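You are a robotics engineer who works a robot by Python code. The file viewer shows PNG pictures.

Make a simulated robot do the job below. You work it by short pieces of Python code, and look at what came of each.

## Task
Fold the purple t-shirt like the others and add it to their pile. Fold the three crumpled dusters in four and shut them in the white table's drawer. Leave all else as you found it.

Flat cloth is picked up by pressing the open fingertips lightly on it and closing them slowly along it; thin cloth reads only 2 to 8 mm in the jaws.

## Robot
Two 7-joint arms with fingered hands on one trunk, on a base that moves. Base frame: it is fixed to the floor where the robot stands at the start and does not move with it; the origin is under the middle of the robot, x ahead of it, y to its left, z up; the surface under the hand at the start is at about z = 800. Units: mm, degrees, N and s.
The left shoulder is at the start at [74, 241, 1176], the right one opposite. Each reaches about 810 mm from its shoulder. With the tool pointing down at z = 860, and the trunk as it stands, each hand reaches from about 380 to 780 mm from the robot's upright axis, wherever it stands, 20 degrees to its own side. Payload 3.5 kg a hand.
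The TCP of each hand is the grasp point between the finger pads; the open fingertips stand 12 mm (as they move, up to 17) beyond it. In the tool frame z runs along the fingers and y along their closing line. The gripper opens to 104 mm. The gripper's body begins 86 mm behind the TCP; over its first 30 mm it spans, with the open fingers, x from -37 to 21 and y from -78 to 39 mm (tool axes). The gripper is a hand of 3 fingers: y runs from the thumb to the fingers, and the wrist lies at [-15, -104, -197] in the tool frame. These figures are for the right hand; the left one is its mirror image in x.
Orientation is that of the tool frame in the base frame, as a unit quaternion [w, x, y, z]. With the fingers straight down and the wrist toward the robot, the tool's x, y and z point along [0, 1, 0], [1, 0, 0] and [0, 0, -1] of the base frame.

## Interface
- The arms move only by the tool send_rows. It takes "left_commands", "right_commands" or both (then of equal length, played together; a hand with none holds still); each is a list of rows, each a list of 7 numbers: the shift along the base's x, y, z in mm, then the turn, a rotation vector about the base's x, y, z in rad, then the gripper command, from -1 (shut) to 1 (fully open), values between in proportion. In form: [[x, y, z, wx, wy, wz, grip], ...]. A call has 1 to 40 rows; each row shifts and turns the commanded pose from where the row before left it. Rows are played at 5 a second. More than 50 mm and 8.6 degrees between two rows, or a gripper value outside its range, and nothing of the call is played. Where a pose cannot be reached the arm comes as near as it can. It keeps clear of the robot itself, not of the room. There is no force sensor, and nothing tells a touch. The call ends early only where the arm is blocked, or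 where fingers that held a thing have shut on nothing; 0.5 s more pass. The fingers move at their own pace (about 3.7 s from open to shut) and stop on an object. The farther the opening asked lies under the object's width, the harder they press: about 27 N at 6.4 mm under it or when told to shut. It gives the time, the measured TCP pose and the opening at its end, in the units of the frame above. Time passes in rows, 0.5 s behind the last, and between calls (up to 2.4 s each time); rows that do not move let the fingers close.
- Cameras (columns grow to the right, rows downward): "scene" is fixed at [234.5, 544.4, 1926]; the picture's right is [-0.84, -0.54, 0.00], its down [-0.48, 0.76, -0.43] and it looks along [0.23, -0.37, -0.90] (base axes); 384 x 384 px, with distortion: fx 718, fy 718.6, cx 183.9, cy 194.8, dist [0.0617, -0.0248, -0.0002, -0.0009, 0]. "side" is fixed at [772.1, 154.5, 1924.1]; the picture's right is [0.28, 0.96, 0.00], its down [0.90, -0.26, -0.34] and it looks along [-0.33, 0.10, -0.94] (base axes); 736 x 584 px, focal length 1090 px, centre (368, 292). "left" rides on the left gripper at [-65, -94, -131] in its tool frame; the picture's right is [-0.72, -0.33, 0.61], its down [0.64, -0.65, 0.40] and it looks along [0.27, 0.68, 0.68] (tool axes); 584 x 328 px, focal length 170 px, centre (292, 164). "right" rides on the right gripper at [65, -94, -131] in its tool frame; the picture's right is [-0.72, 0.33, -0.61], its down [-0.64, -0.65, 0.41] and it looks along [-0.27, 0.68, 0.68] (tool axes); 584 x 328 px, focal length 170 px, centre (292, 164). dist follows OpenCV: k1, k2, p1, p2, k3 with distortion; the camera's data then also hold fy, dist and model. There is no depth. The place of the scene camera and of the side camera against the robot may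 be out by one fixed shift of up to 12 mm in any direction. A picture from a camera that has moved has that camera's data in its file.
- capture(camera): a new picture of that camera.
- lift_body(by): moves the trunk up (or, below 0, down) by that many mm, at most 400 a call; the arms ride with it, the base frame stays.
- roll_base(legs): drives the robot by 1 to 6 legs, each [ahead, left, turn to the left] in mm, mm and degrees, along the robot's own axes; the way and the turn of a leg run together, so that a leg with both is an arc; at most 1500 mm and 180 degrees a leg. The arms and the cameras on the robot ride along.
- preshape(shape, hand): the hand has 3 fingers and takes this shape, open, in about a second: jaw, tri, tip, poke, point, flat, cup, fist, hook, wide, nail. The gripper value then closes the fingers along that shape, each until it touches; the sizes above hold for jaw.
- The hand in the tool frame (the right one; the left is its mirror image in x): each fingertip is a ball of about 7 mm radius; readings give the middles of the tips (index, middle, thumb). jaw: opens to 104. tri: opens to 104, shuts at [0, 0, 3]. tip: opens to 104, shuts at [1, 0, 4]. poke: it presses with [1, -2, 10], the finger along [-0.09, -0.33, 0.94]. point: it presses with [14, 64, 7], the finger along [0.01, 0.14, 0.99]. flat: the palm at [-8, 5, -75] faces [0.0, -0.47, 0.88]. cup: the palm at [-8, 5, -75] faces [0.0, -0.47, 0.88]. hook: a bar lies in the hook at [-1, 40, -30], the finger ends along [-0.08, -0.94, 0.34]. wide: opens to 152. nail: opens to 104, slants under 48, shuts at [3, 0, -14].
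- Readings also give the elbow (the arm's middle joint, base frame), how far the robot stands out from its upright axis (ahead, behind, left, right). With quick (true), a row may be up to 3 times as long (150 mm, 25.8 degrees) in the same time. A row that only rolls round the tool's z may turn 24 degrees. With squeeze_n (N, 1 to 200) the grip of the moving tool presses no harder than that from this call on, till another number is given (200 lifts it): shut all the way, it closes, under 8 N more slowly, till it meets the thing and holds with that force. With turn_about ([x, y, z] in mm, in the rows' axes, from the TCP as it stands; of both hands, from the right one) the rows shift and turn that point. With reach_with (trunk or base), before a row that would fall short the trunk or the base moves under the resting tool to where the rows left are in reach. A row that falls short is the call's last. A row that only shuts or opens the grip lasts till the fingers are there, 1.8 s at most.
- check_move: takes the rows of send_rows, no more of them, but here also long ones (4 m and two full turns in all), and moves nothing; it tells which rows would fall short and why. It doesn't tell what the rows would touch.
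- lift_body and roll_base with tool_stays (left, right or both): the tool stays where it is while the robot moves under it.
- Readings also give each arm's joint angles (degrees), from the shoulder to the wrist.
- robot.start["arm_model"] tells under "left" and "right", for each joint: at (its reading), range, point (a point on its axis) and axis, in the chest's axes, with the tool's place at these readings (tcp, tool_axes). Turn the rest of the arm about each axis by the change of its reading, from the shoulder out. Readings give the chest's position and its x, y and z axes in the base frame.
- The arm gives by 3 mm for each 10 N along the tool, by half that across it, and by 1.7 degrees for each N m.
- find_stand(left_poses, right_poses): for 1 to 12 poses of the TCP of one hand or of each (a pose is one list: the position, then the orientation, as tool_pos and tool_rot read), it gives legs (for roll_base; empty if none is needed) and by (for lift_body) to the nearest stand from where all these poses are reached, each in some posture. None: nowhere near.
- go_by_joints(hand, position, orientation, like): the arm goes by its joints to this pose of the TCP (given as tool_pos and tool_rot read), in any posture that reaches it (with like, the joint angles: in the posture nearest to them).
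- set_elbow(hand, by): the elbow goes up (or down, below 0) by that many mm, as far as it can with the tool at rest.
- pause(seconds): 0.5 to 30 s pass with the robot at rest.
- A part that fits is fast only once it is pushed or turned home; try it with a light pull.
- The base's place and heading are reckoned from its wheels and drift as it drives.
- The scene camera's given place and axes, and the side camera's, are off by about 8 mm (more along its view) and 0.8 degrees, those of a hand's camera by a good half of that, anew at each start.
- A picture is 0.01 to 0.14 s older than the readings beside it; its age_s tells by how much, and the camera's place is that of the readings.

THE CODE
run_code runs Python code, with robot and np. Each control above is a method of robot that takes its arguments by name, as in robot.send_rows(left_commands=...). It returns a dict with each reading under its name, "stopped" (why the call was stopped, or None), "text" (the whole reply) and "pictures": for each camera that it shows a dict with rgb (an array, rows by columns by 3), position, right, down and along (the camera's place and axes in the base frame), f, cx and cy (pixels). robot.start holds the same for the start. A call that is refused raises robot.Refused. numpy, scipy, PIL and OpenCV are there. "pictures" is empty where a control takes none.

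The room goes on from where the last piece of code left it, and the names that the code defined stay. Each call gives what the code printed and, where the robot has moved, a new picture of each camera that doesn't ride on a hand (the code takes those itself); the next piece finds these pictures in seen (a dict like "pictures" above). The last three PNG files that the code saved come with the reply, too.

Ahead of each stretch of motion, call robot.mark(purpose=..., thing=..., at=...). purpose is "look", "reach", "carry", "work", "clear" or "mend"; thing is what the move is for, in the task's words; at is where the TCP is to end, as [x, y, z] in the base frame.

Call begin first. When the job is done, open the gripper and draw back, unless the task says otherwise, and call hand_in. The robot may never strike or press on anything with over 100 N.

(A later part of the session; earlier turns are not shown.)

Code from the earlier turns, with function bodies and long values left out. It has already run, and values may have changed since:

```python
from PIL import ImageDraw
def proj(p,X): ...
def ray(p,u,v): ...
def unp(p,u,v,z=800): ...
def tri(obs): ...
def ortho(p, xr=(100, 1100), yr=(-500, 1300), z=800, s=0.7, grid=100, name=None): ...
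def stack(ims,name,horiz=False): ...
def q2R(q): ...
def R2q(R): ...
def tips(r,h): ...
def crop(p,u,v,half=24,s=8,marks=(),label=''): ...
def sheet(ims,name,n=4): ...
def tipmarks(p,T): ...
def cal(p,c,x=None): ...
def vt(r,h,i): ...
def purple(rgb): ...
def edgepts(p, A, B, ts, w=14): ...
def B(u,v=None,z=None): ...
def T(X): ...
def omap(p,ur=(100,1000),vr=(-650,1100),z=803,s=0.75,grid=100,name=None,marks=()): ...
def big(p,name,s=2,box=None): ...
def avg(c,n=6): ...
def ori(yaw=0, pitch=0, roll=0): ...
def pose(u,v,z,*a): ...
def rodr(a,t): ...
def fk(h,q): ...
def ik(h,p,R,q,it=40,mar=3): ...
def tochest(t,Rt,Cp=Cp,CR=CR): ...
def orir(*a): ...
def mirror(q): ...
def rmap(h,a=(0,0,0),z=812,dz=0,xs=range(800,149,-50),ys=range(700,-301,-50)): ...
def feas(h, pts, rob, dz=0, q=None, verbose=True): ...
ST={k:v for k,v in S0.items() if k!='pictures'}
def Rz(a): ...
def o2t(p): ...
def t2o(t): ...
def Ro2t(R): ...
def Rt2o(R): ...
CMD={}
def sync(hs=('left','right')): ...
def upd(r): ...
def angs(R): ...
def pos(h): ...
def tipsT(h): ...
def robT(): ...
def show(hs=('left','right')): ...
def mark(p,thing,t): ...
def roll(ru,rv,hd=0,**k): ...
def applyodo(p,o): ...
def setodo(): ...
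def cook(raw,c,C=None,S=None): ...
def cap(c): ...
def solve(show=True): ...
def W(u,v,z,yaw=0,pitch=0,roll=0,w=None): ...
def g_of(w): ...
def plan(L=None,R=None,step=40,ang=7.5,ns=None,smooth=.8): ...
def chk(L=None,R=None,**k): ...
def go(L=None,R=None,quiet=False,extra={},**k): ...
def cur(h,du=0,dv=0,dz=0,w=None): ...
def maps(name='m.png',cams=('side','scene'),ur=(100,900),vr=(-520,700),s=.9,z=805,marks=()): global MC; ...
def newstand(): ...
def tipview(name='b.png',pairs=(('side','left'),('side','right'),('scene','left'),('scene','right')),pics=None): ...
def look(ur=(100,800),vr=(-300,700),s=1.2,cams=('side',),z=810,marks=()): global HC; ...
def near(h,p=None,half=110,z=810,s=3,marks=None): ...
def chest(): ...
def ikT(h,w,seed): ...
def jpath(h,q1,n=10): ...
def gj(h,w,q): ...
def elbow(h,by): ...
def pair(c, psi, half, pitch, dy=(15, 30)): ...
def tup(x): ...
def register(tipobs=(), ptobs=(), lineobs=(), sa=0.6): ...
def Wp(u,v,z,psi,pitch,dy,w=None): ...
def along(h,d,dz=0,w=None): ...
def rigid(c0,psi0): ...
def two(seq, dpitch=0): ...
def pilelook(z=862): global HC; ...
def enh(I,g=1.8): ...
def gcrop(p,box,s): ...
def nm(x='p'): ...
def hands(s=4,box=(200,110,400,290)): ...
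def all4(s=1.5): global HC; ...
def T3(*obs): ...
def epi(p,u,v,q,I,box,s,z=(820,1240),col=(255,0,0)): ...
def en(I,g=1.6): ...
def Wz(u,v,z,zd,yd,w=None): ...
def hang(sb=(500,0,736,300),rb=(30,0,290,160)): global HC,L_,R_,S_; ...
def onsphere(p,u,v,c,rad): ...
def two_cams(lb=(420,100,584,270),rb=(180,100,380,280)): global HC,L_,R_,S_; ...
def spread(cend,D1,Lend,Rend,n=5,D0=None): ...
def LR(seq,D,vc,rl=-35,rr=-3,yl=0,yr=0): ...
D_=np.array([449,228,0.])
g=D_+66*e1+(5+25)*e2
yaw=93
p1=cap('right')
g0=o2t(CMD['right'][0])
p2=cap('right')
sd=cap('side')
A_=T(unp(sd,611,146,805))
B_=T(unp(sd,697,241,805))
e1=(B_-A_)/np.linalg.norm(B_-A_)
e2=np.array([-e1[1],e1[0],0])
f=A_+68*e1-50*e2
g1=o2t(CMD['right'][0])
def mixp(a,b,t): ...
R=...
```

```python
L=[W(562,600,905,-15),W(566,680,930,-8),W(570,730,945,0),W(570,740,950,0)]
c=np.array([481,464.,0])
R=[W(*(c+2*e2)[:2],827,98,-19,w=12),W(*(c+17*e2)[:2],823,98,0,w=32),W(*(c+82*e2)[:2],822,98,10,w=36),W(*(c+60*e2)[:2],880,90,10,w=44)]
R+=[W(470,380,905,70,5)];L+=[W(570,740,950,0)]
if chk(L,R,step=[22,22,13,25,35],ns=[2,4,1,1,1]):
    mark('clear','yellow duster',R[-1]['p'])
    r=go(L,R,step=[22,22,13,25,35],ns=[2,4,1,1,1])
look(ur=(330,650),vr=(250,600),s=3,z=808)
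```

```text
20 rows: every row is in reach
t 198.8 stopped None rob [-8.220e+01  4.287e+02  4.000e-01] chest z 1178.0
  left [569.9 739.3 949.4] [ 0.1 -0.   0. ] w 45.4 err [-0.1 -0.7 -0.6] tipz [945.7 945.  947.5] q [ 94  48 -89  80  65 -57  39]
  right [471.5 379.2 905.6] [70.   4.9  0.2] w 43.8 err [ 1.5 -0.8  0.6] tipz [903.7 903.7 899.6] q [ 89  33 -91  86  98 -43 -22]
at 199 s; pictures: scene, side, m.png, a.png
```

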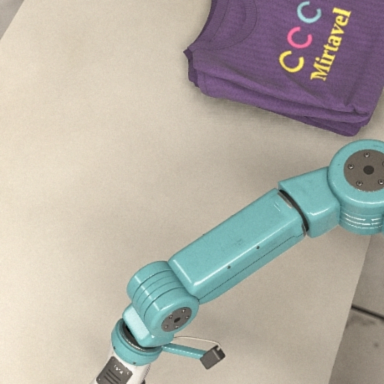

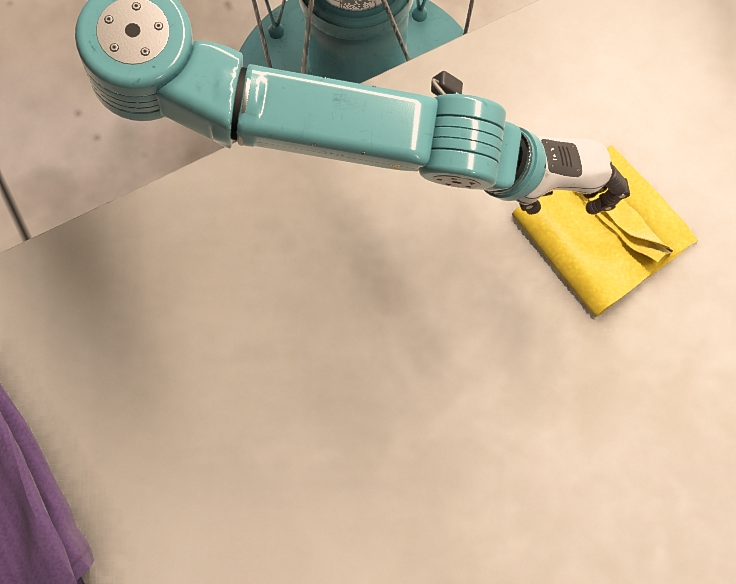

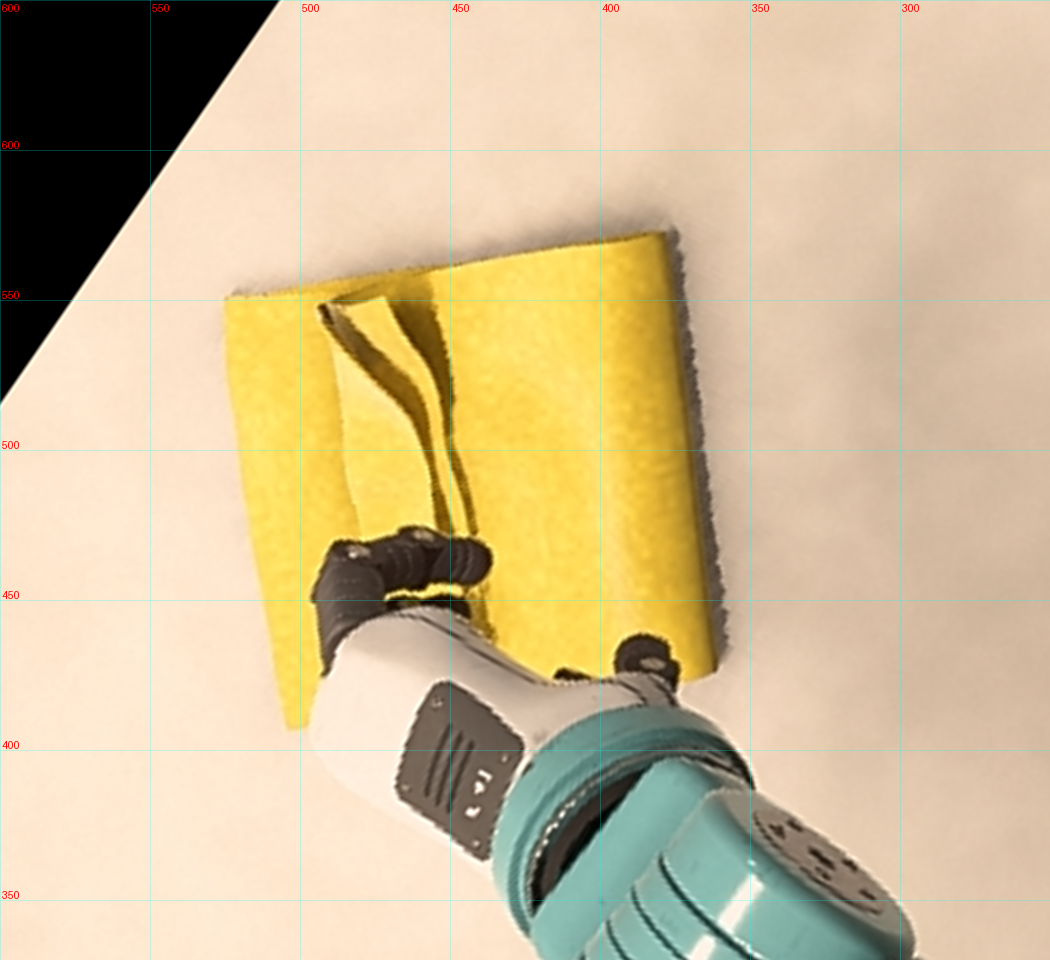

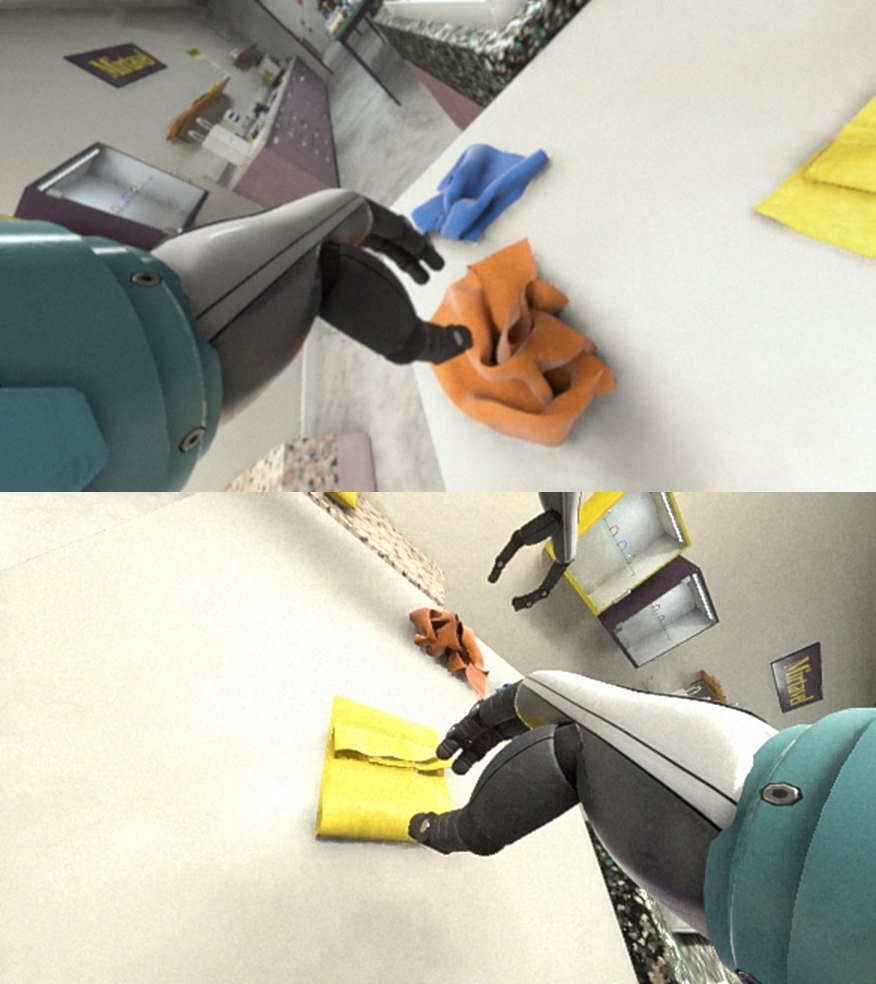

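```python
S_,R_=cap('side'),cap('right')
stack([gcrop(S_,(500,135,710,330),4),gcrop(R_,(200,125,320,245),7)],nm(),True)
```

```text
at 199 s; pictures: p21.png
```

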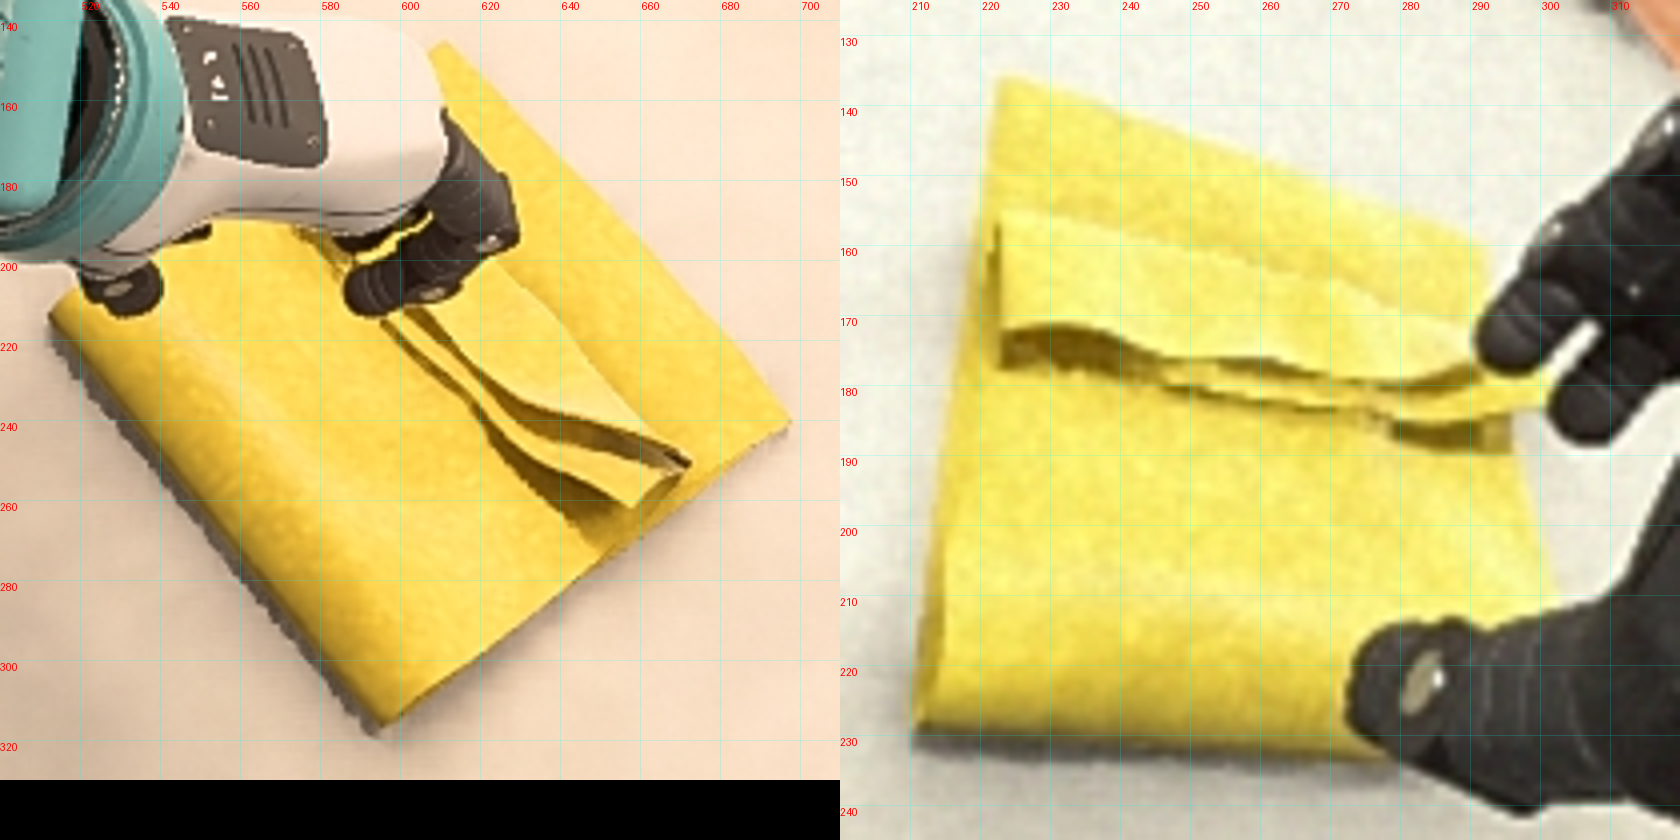

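```python
c=np.array([487,440.,0])
R=[W(*(c-30*e2)[:2],860,15,1,w=96),W(*(c-24*e2)[:2],821,8,.8,w=96),W(*(c+10*e2)[:2],820.5,8,.8),W(*(c+50*e2)[:2],824,8,.8),W(*(c+95*e2)[:2],824,8,.8),W(*(c+95*e2)[:2],870,8,0,w=70),W(470,330,930,15,0,w=40)]
if chk(None,R,step=[30,13,11,11,13,25,40],ns=[10,1,1,1,1,1,1]):
    mark('work','yellow duster',R[4]['p'])
    r=go(None,R,step=[30,13,11,11,13,25,40],ns=[10,1,1,1,1,1,1])
look(ur=(330,650),vr=(250,600),s=3,z=808)
```

```text
34 rows: every row is in reach
t 206.1 stopped None rob [-8.230e+01  4.287e+02  4.000e-01] chest z 1179.0
  right [471.1 329.3 930.7] [14.9  0.1  0.2] w 40.6 err [ 1.1 -0.7  0.7] tipz [926.8 926.8 927.8] q [ 89  36 -86 106  50 -70  61]
at 206 s; pictures: scene, side, m.png, a.png
```

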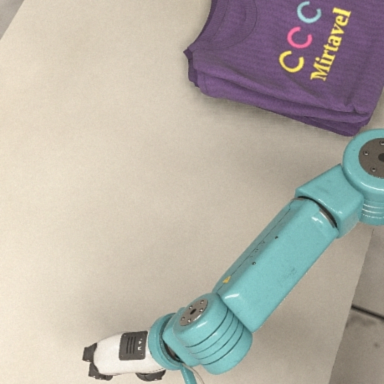

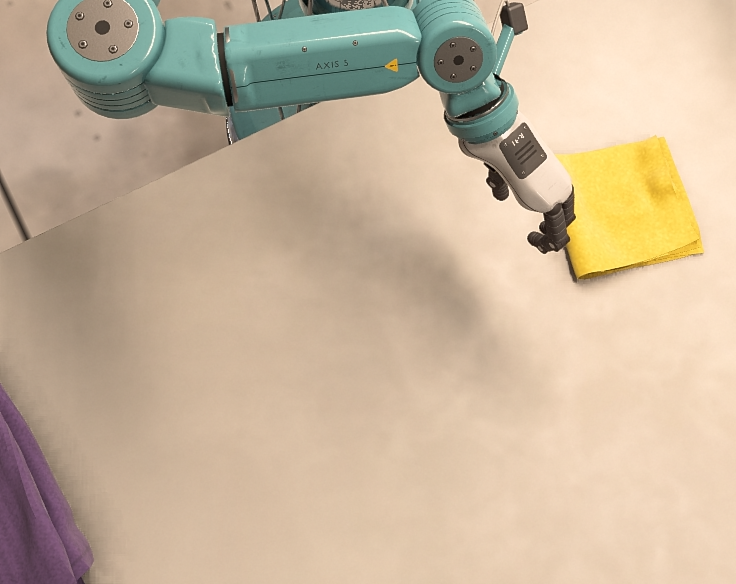

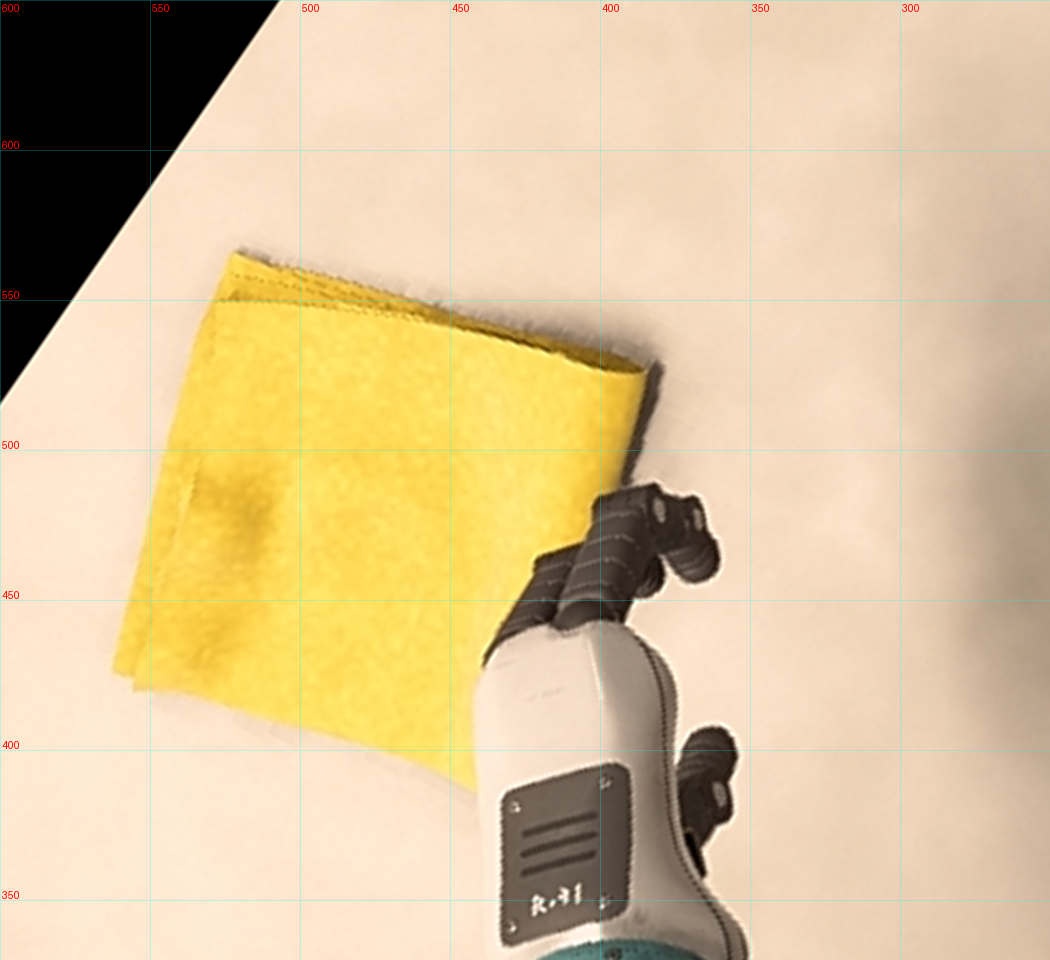

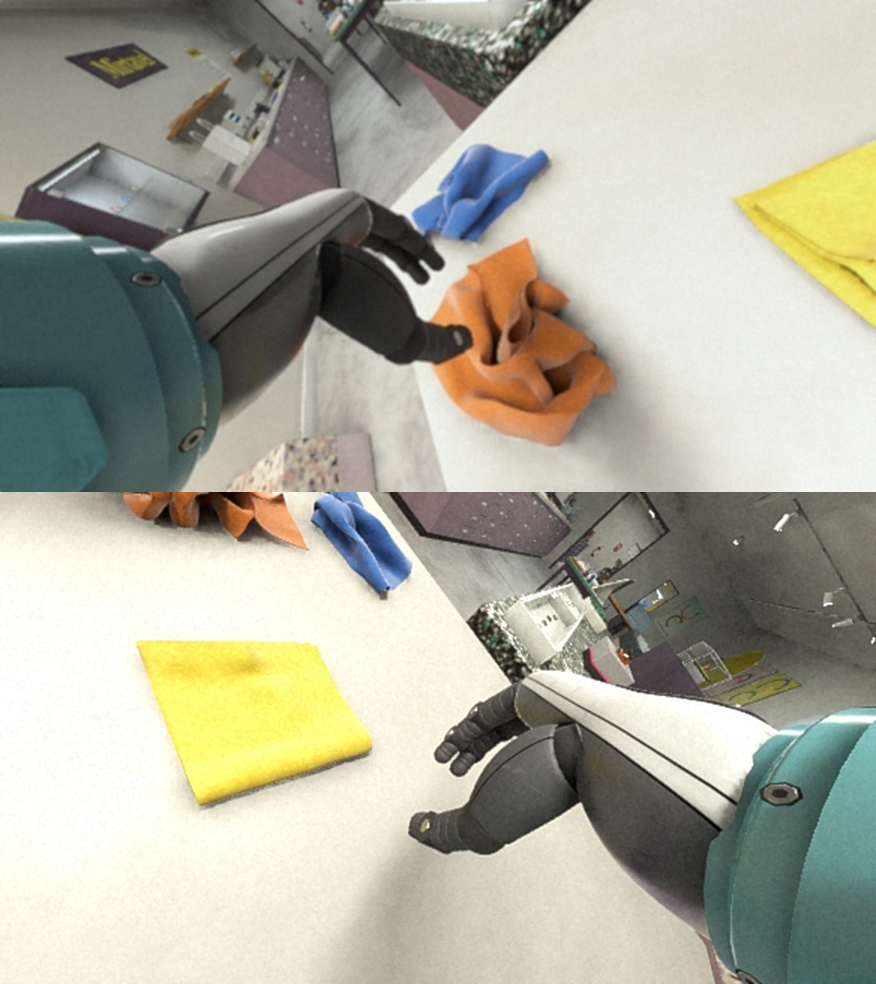

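```python
HC={c:avg(c,4) for c in('left','right')};L0_,R0_=HC['left'],HC['right']
stack([en(gcrop(L0_,(265,85,420,305),4.5),1.15),en(gcrop(R0_,(140,0,290,80),6),1.1)],nm(),True)
omap(L0_,ur=(450,920),vr=(540,920),z=805,s=2.2,grid=50,name=nm())
```

```text
at 206 s; pictures: p22.png, p23.png
```

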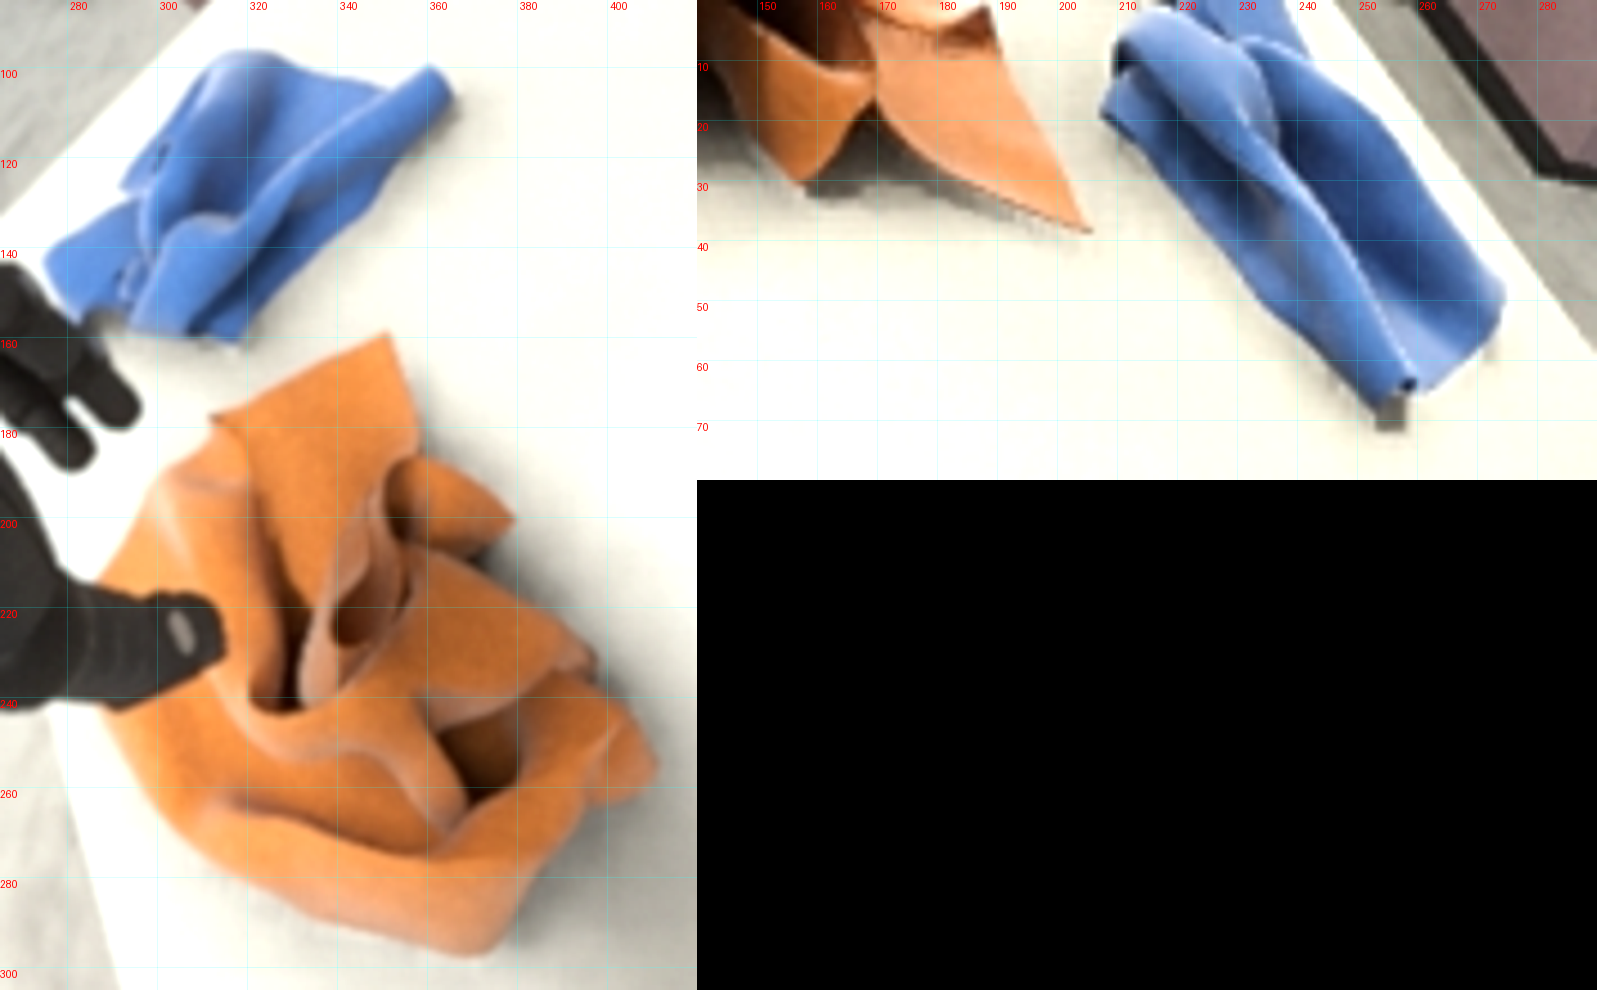

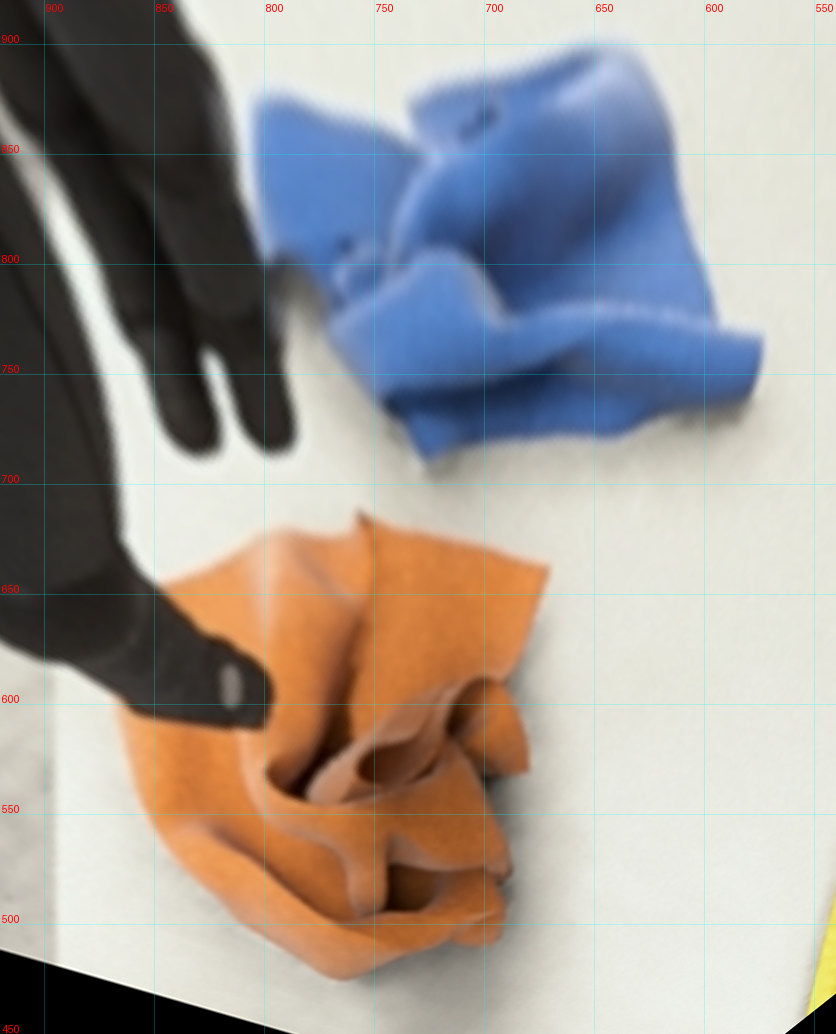

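```python
import inspect
show()
```

```text
t 206.1 stopped None rob [-8.230e+01  4.287e+02  4.000e-01] chest z 1179.0
  left [569.4 739.9 950.1] [ 0.1  0.2 -0. ] w 45.4 err [-0.6 -0.1  0.1] tipz [946.5 945.8 948.1] q [ 94  48 -89  80  65 -57  39]
  right [471.1 329.3 930.7] [14.9  0.1  0.2] w 40.6 err [ 1.1 -0.7  0.7] tipz [926.8 926.8 927.8] q [ 89  36 -86 106  50 -70  61]
at 206 s; pictures: none, as the robot has not moved
```

```python
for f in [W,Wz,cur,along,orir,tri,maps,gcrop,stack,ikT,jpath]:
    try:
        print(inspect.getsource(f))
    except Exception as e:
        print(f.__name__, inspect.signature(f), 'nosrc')
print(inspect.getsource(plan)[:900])
all4()
big(HC['side'],None,1.5).save(nm())
omap(HC['left'],ur=(400,960),vr=(480,920),z=815,s=2,grid=50,name=nm())
```

```text
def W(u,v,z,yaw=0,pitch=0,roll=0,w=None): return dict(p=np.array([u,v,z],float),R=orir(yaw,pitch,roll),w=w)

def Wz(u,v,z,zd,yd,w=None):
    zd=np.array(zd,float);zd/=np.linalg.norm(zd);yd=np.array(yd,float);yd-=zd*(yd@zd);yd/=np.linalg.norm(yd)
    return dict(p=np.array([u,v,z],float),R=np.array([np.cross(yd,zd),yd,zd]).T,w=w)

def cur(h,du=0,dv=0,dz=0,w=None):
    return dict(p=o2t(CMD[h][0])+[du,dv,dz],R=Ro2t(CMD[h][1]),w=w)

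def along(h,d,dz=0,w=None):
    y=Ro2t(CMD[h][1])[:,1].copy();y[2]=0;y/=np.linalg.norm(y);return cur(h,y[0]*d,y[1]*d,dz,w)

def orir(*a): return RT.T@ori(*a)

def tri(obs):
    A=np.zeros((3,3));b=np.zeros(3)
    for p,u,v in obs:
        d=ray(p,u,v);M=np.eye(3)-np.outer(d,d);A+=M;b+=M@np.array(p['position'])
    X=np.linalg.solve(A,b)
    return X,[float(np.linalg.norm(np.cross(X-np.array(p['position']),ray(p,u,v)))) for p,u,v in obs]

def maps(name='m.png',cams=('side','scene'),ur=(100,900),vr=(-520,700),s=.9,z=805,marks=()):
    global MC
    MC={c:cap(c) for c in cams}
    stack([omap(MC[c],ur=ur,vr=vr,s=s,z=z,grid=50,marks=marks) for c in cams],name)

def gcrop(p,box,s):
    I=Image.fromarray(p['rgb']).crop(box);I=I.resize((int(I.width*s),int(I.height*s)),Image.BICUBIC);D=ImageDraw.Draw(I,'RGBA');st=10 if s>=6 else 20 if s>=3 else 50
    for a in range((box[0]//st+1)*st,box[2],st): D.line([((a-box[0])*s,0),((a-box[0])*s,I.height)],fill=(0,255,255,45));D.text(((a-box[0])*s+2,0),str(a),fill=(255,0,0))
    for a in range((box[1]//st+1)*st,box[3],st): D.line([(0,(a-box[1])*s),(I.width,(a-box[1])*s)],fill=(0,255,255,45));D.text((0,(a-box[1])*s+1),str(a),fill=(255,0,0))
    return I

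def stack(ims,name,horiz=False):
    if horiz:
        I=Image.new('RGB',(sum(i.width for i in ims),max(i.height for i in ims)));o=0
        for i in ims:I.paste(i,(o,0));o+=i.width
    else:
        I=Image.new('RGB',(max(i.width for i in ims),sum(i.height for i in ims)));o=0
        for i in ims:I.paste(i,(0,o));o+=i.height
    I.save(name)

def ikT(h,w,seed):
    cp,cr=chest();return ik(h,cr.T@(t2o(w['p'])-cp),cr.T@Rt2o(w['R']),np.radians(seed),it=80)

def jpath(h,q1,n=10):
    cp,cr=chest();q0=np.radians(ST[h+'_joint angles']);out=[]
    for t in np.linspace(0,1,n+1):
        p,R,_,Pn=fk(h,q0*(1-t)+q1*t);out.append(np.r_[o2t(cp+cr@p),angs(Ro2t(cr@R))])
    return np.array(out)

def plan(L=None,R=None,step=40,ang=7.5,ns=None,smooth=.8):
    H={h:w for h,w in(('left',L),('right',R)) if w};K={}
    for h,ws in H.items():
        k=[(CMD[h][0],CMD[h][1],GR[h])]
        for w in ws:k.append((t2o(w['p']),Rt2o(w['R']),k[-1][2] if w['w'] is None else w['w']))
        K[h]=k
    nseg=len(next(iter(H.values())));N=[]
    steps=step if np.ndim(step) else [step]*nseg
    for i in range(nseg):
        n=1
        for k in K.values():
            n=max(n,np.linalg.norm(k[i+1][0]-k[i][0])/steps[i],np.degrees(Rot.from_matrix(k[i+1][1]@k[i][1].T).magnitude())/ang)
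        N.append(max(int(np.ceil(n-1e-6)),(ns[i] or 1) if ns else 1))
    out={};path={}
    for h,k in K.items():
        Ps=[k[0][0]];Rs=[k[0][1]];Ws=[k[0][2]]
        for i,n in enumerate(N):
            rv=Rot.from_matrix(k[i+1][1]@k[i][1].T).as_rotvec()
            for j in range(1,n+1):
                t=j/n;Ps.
at 206 s; pictures: a24.png, p25.png, p26.png
```

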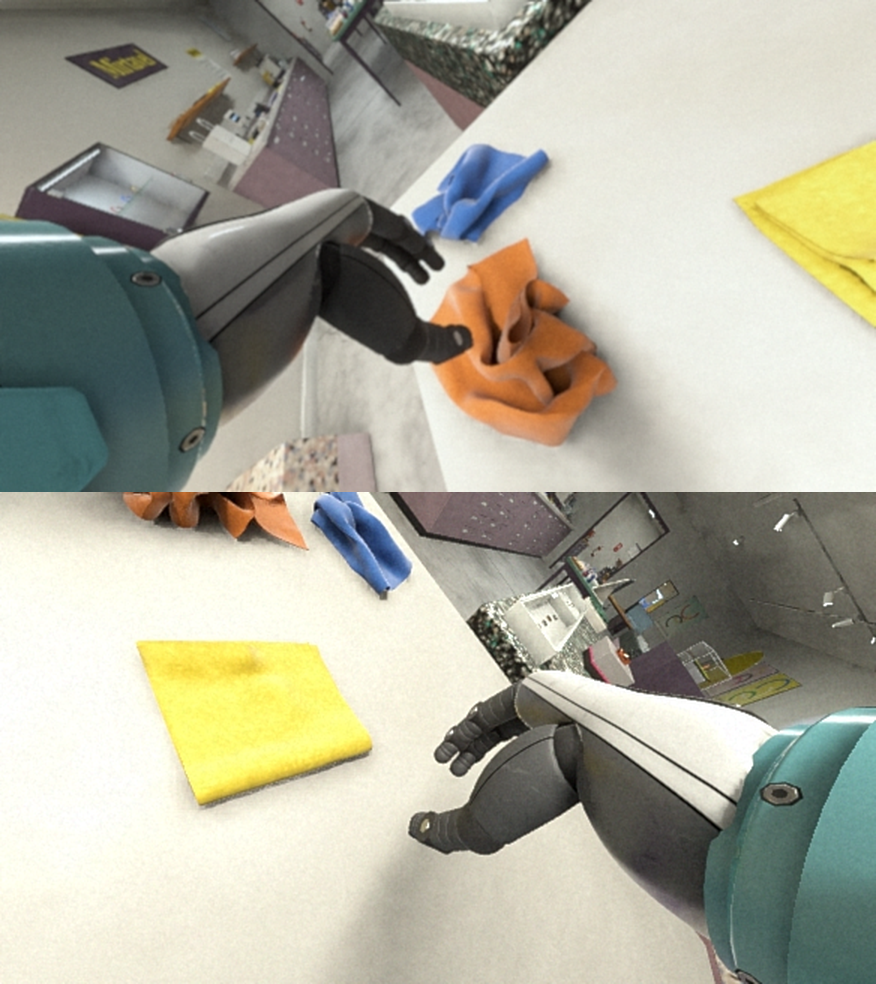

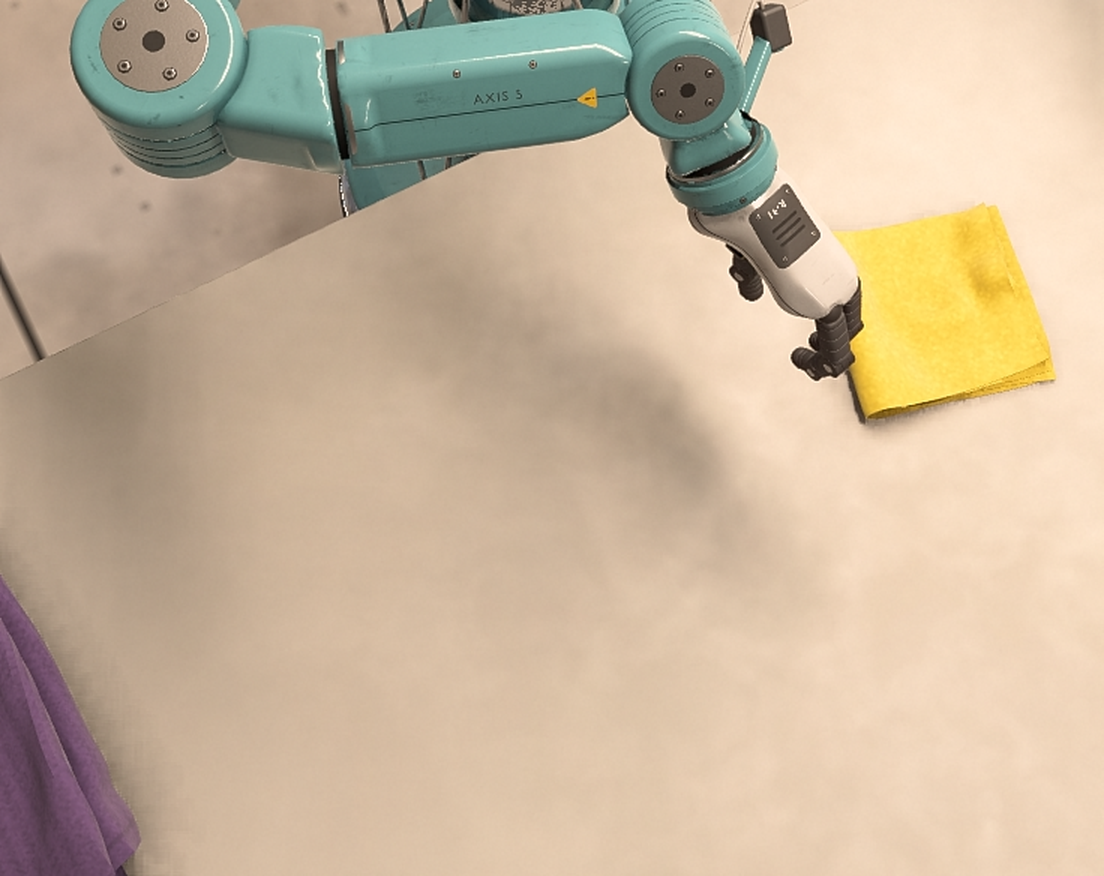

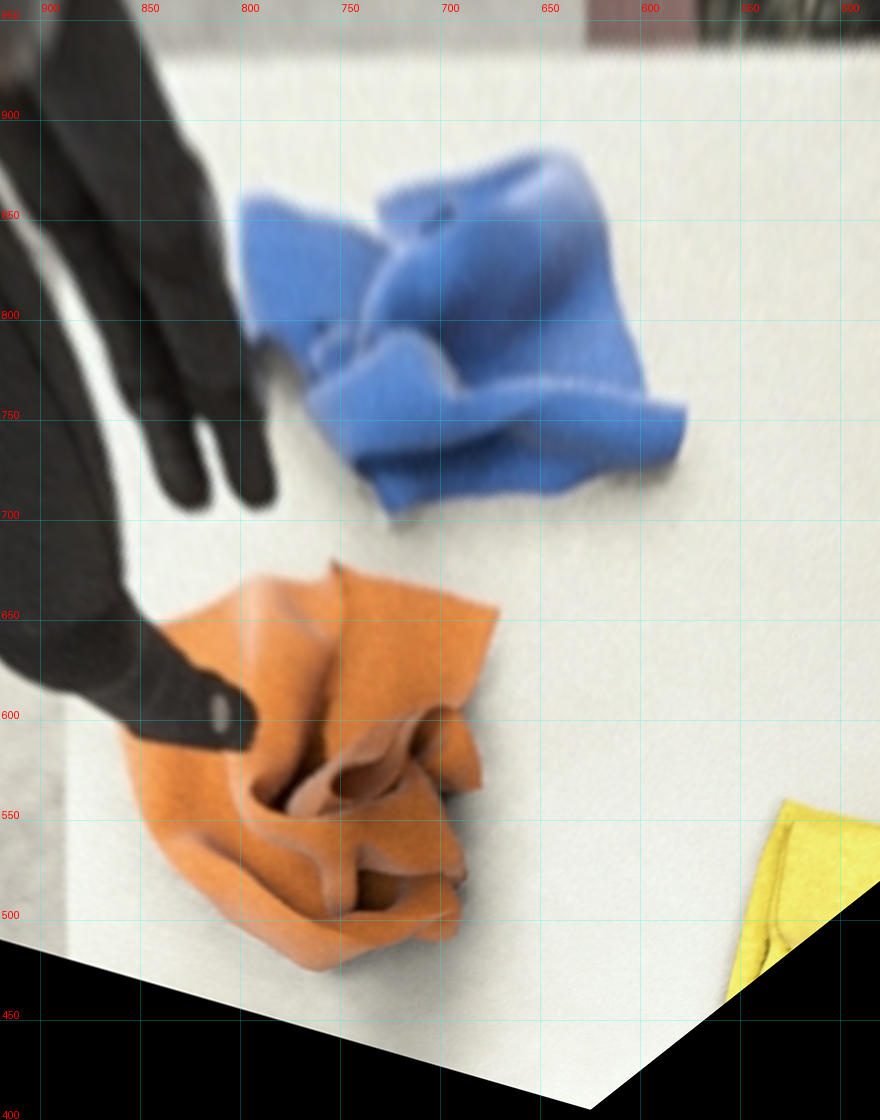

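```python
print({k:v for k,v in ST.items() if k not in('pictures','text','arm_model')})
print(orir(0,20,0)[:,2],orir(0,0,20)[:,2],orir(30,0,0)[:,1])
for rob in[(-82,429,0),(-40,470,0),(-15,480,0),(-15,400,0)]:
    print(rob)
    feas('left',[(650,690,812,-45,1.3,0),(650,690,812,-60,1.3,0),(650,690,870,-45,1.3,0)],rob,q=np.radians(ST['left_joint angles']))
stack([en(gcrop(HC['left'],(270,80,430,240),6),1.2),en(gcrop(HC['right'],(120,0,290,80),6),1.2)],nm())
```

```text
{'stopped': None, 'time': 206.1, 'left_tool_pos': [404.1, 842.3, 950.1], 'left_tool_rot': [0.001, 0.626, 0.78, 0.001], 'left_grip_width': 45.4, 'left_shape': 'jaw', 'left_fingertips': [[-6.7, 29.2, 3.7], [11.8, 30.3, 4.4], [-0.2, -30.8, 1.9]], 'left_joint angles': [94.3, 48.0, -88.7, 79.9, 65.3, -57.0, 38.7], 'left_elbow': [27.0, 898.0, 1160.0], 'right_tool_pos': [396.2, 420.2, 930.7], 'right_tool_rot': [-0.001, 0.52, 0.854, 0.002], 'right_grip_width': 40.6, 'right_shape': 'jaw', 'right_fingertips': [[5.8, 25.9, 4.0], [-10.8, 26.3, 3.9], [-0.2, -29.4, 2.8]], 'right_joint angles': [88.6, 36.3, -86.5, 106.3, 49.8, -69.7, 61.2], 'right_elbow': [247.0, 86.0, 1132.0], 'trunk travel left (down, up)': [-273.0, 481.0], 'robot x, y, heading': [-165.7, 398.5, 12.8], 'stands out': [720.0, 240.0, 510.0, 460.0], 'chest position': [-110.8, 410.3, 1179.0], 'chest axes': [[0.9639, 0.22, -0.1499], [-0.2225, 0.9749, -0.0001], [0.1461, 0.0334, 0.9887]], "left joints allow a turn about the tool's z of": [60.0, -90.0], "right joints allow a turn about the tool's z of": [140.0, -130.0], 'left hand out of reach, approached as far as the arm can': 'row 1'}
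[ 3.42020143e-01  2.94689479e-18 -9.39692621e-01] [ 3.84817344e-18  3.42020143e-01 -9.39692621e-01] [0.8660254 0.5       0.       ]
(-82, 429, 0)
left (650, 690, 812, -45, 1.3, 0) err 118.2 [ 88.   0. -49.   5.  97. -54. -88.]
left (650, 690, 812, -60, 1.3, 0) err 136.8 [ 76.  19. -58.  22.  98. -67. -74.]
left (650, 690, 870, -45, 1.3, 0) err 127.0 [ 83.  17. -62.  23.  95. -57. -59.]
(-40, 470, 0)
left (650, 690, 812, -45, 1.3, 0) err 0.2 [ 79.  18. -80.  24. 111. -48. -55.]
left (650, 690, 812, -60, 1.3, 0) err 31.1 [ 68.  21. -49.  40.  82. -63. -60.]
left (650, 690, 870, -45, 1.3, 0) err 0.4 [ 75.  22. -50.  40.  77. -60. -42.]
(-15, 480, 0)
left (650, 690, 812, -45, 1.3, 0) err 0.1 [ 79.  28. -85.  47. 104. -42. -39.]
left (650, 690, 812, -60, 1.3, 0) err 0.4 [ 79.  18. -78.  24. 114. -57. -70.]
left (650, 690, 870, -45, 1.3, 0) err 0.1 [ 85.  33. -87.  56. 102. -45. -31.]
(-15, 400, 0)
left (650, 690, 812, -45, 1.3, 0) err 0.2 [ 78.  32. -82.  37. 114. -48. -56.]
left (650, 690, 812, -60, 1.3, 0) err 15.1 [ 81.  17. -76.   5. 121. -67. -87.]
left (650, 690, 870, -45, 1.3, 0) err 0.5 [ 68.  30. -39.  48.  75. -66. -45.]
at 206 s; pictures: p27.png
```

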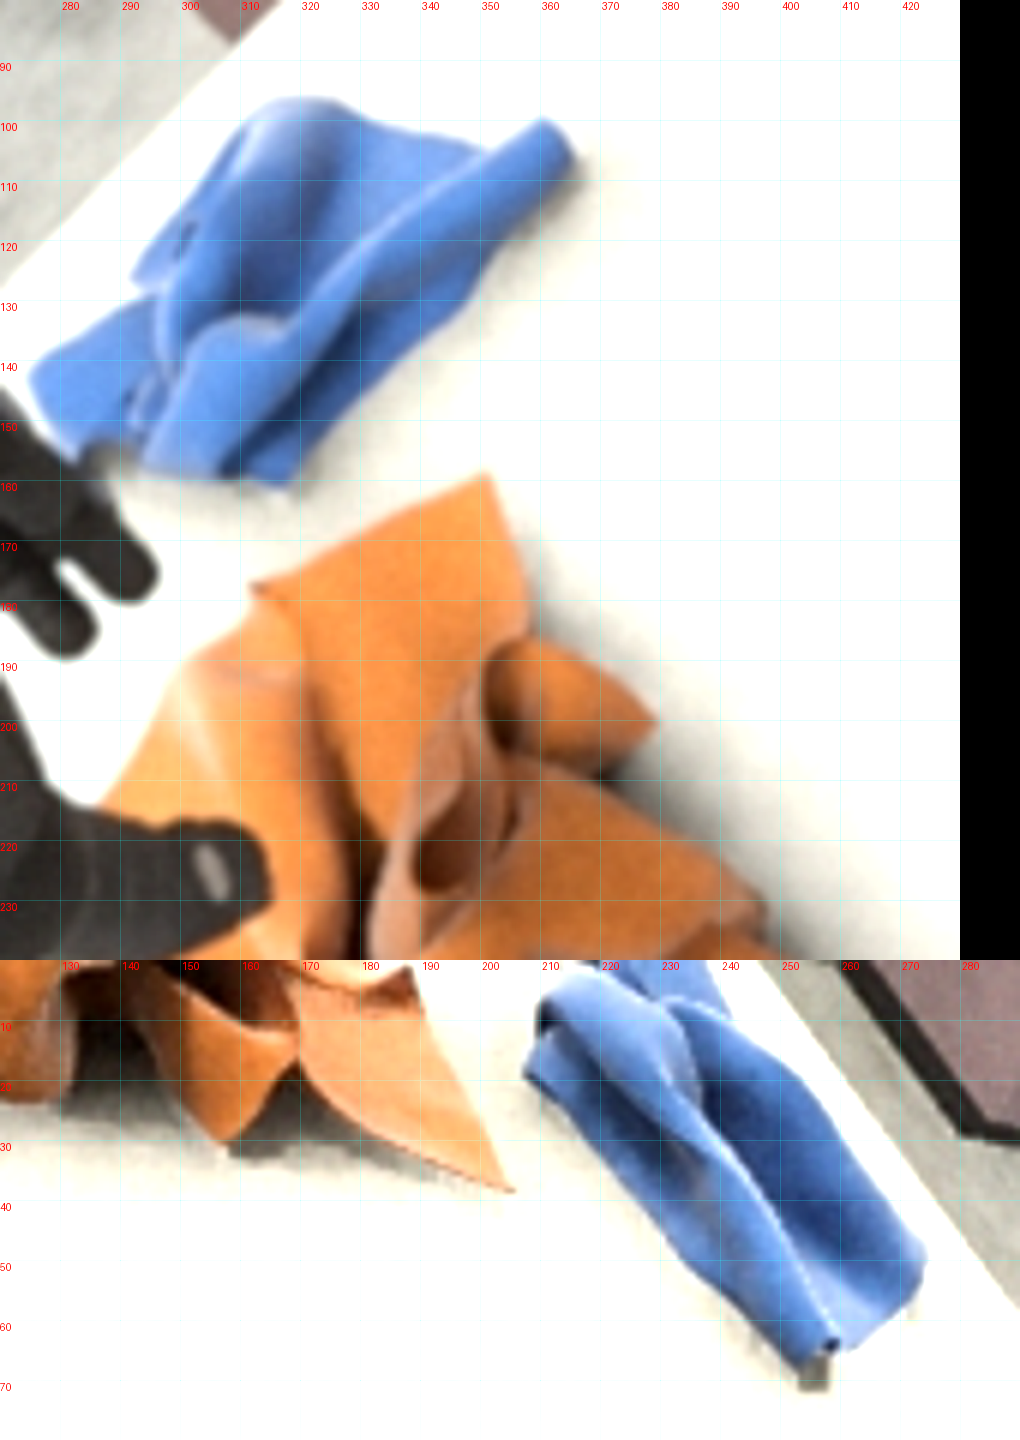

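```python
p=HC['scene'];I=big(p,None,2.5)
D=ImageDraw.Draw(I)
for z,c in((740,'red'),(300,'yellow')):
  for r in(100,150,200):
    a=np.linspace(-np.pi,np.pi,60);P=np.c_[-82+r*np.cos(a),429+r*np.sin(a),np.full(60,z)]
    uv=proj(p,B(P))*2.5;D.line([tuple(x) for x in uv],fill=c)
I.save(nm())
p=HC['side'];I=big(p,None,1.5);D=ImageDraw.Draw(I)
for z,c in((740,'red'),(300,'yellow')):
  for r in(100,150,200):
    a=np.linspace(-np.pi,np.pi,60);P=np.c_[-82+r*np.cos(a),429+r*np.sin(a),np.full(60,z)]
    uv=proj(p,B(P))*1.5;D.line([tuple(x) for x in uv],fill=c)
I.save(nm())
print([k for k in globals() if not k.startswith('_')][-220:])
```

```text
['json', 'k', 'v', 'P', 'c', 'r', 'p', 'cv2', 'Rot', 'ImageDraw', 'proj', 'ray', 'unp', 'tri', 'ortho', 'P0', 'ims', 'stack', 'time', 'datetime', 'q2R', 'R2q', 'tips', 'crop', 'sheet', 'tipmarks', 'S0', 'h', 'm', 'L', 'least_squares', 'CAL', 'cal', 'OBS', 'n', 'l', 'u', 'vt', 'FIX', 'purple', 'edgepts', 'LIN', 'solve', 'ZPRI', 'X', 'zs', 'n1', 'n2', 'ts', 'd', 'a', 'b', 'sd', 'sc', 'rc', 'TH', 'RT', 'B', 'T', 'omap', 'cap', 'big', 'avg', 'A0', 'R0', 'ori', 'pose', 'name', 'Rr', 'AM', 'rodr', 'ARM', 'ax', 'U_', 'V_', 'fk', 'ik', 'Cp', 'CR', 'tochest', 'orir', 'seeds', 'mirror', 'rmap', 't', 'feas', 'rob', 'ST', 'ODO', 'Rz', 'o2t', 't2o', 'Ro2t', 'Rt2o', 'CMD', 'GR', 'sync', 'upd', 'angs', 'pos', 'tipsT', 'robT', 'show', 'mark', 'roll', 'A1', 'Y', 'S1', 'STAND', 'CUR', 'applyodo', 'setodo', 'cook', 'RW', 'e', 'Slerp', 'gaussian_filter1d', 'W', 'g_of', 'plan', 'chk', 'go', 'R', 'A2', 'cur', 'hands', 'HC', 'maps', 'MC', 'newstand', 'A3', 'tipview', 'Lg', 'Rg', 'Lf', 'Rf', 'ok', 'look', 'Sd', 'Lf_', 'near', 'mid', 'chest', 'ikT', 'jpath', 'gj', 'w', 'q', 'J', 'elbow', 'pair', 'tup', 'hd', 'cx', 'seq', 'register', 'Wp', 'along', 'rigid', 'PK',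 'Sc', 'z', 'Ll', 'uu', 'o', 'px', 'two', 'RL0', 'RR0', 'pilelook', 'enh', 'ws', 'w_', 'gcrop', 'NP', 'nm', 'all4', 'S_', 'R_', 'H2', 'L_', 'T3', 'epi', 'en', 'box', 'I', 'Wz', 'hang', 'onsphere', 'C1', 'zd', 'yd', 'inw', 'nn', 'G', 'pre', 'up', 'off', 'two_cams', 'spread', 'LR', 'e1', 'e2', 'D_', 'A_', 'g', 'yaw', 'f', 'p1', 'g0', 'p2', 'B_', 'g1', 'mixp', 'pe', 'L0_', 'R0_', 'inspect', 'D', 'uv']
at 206 s; pictures: p28.png, p29.png
```

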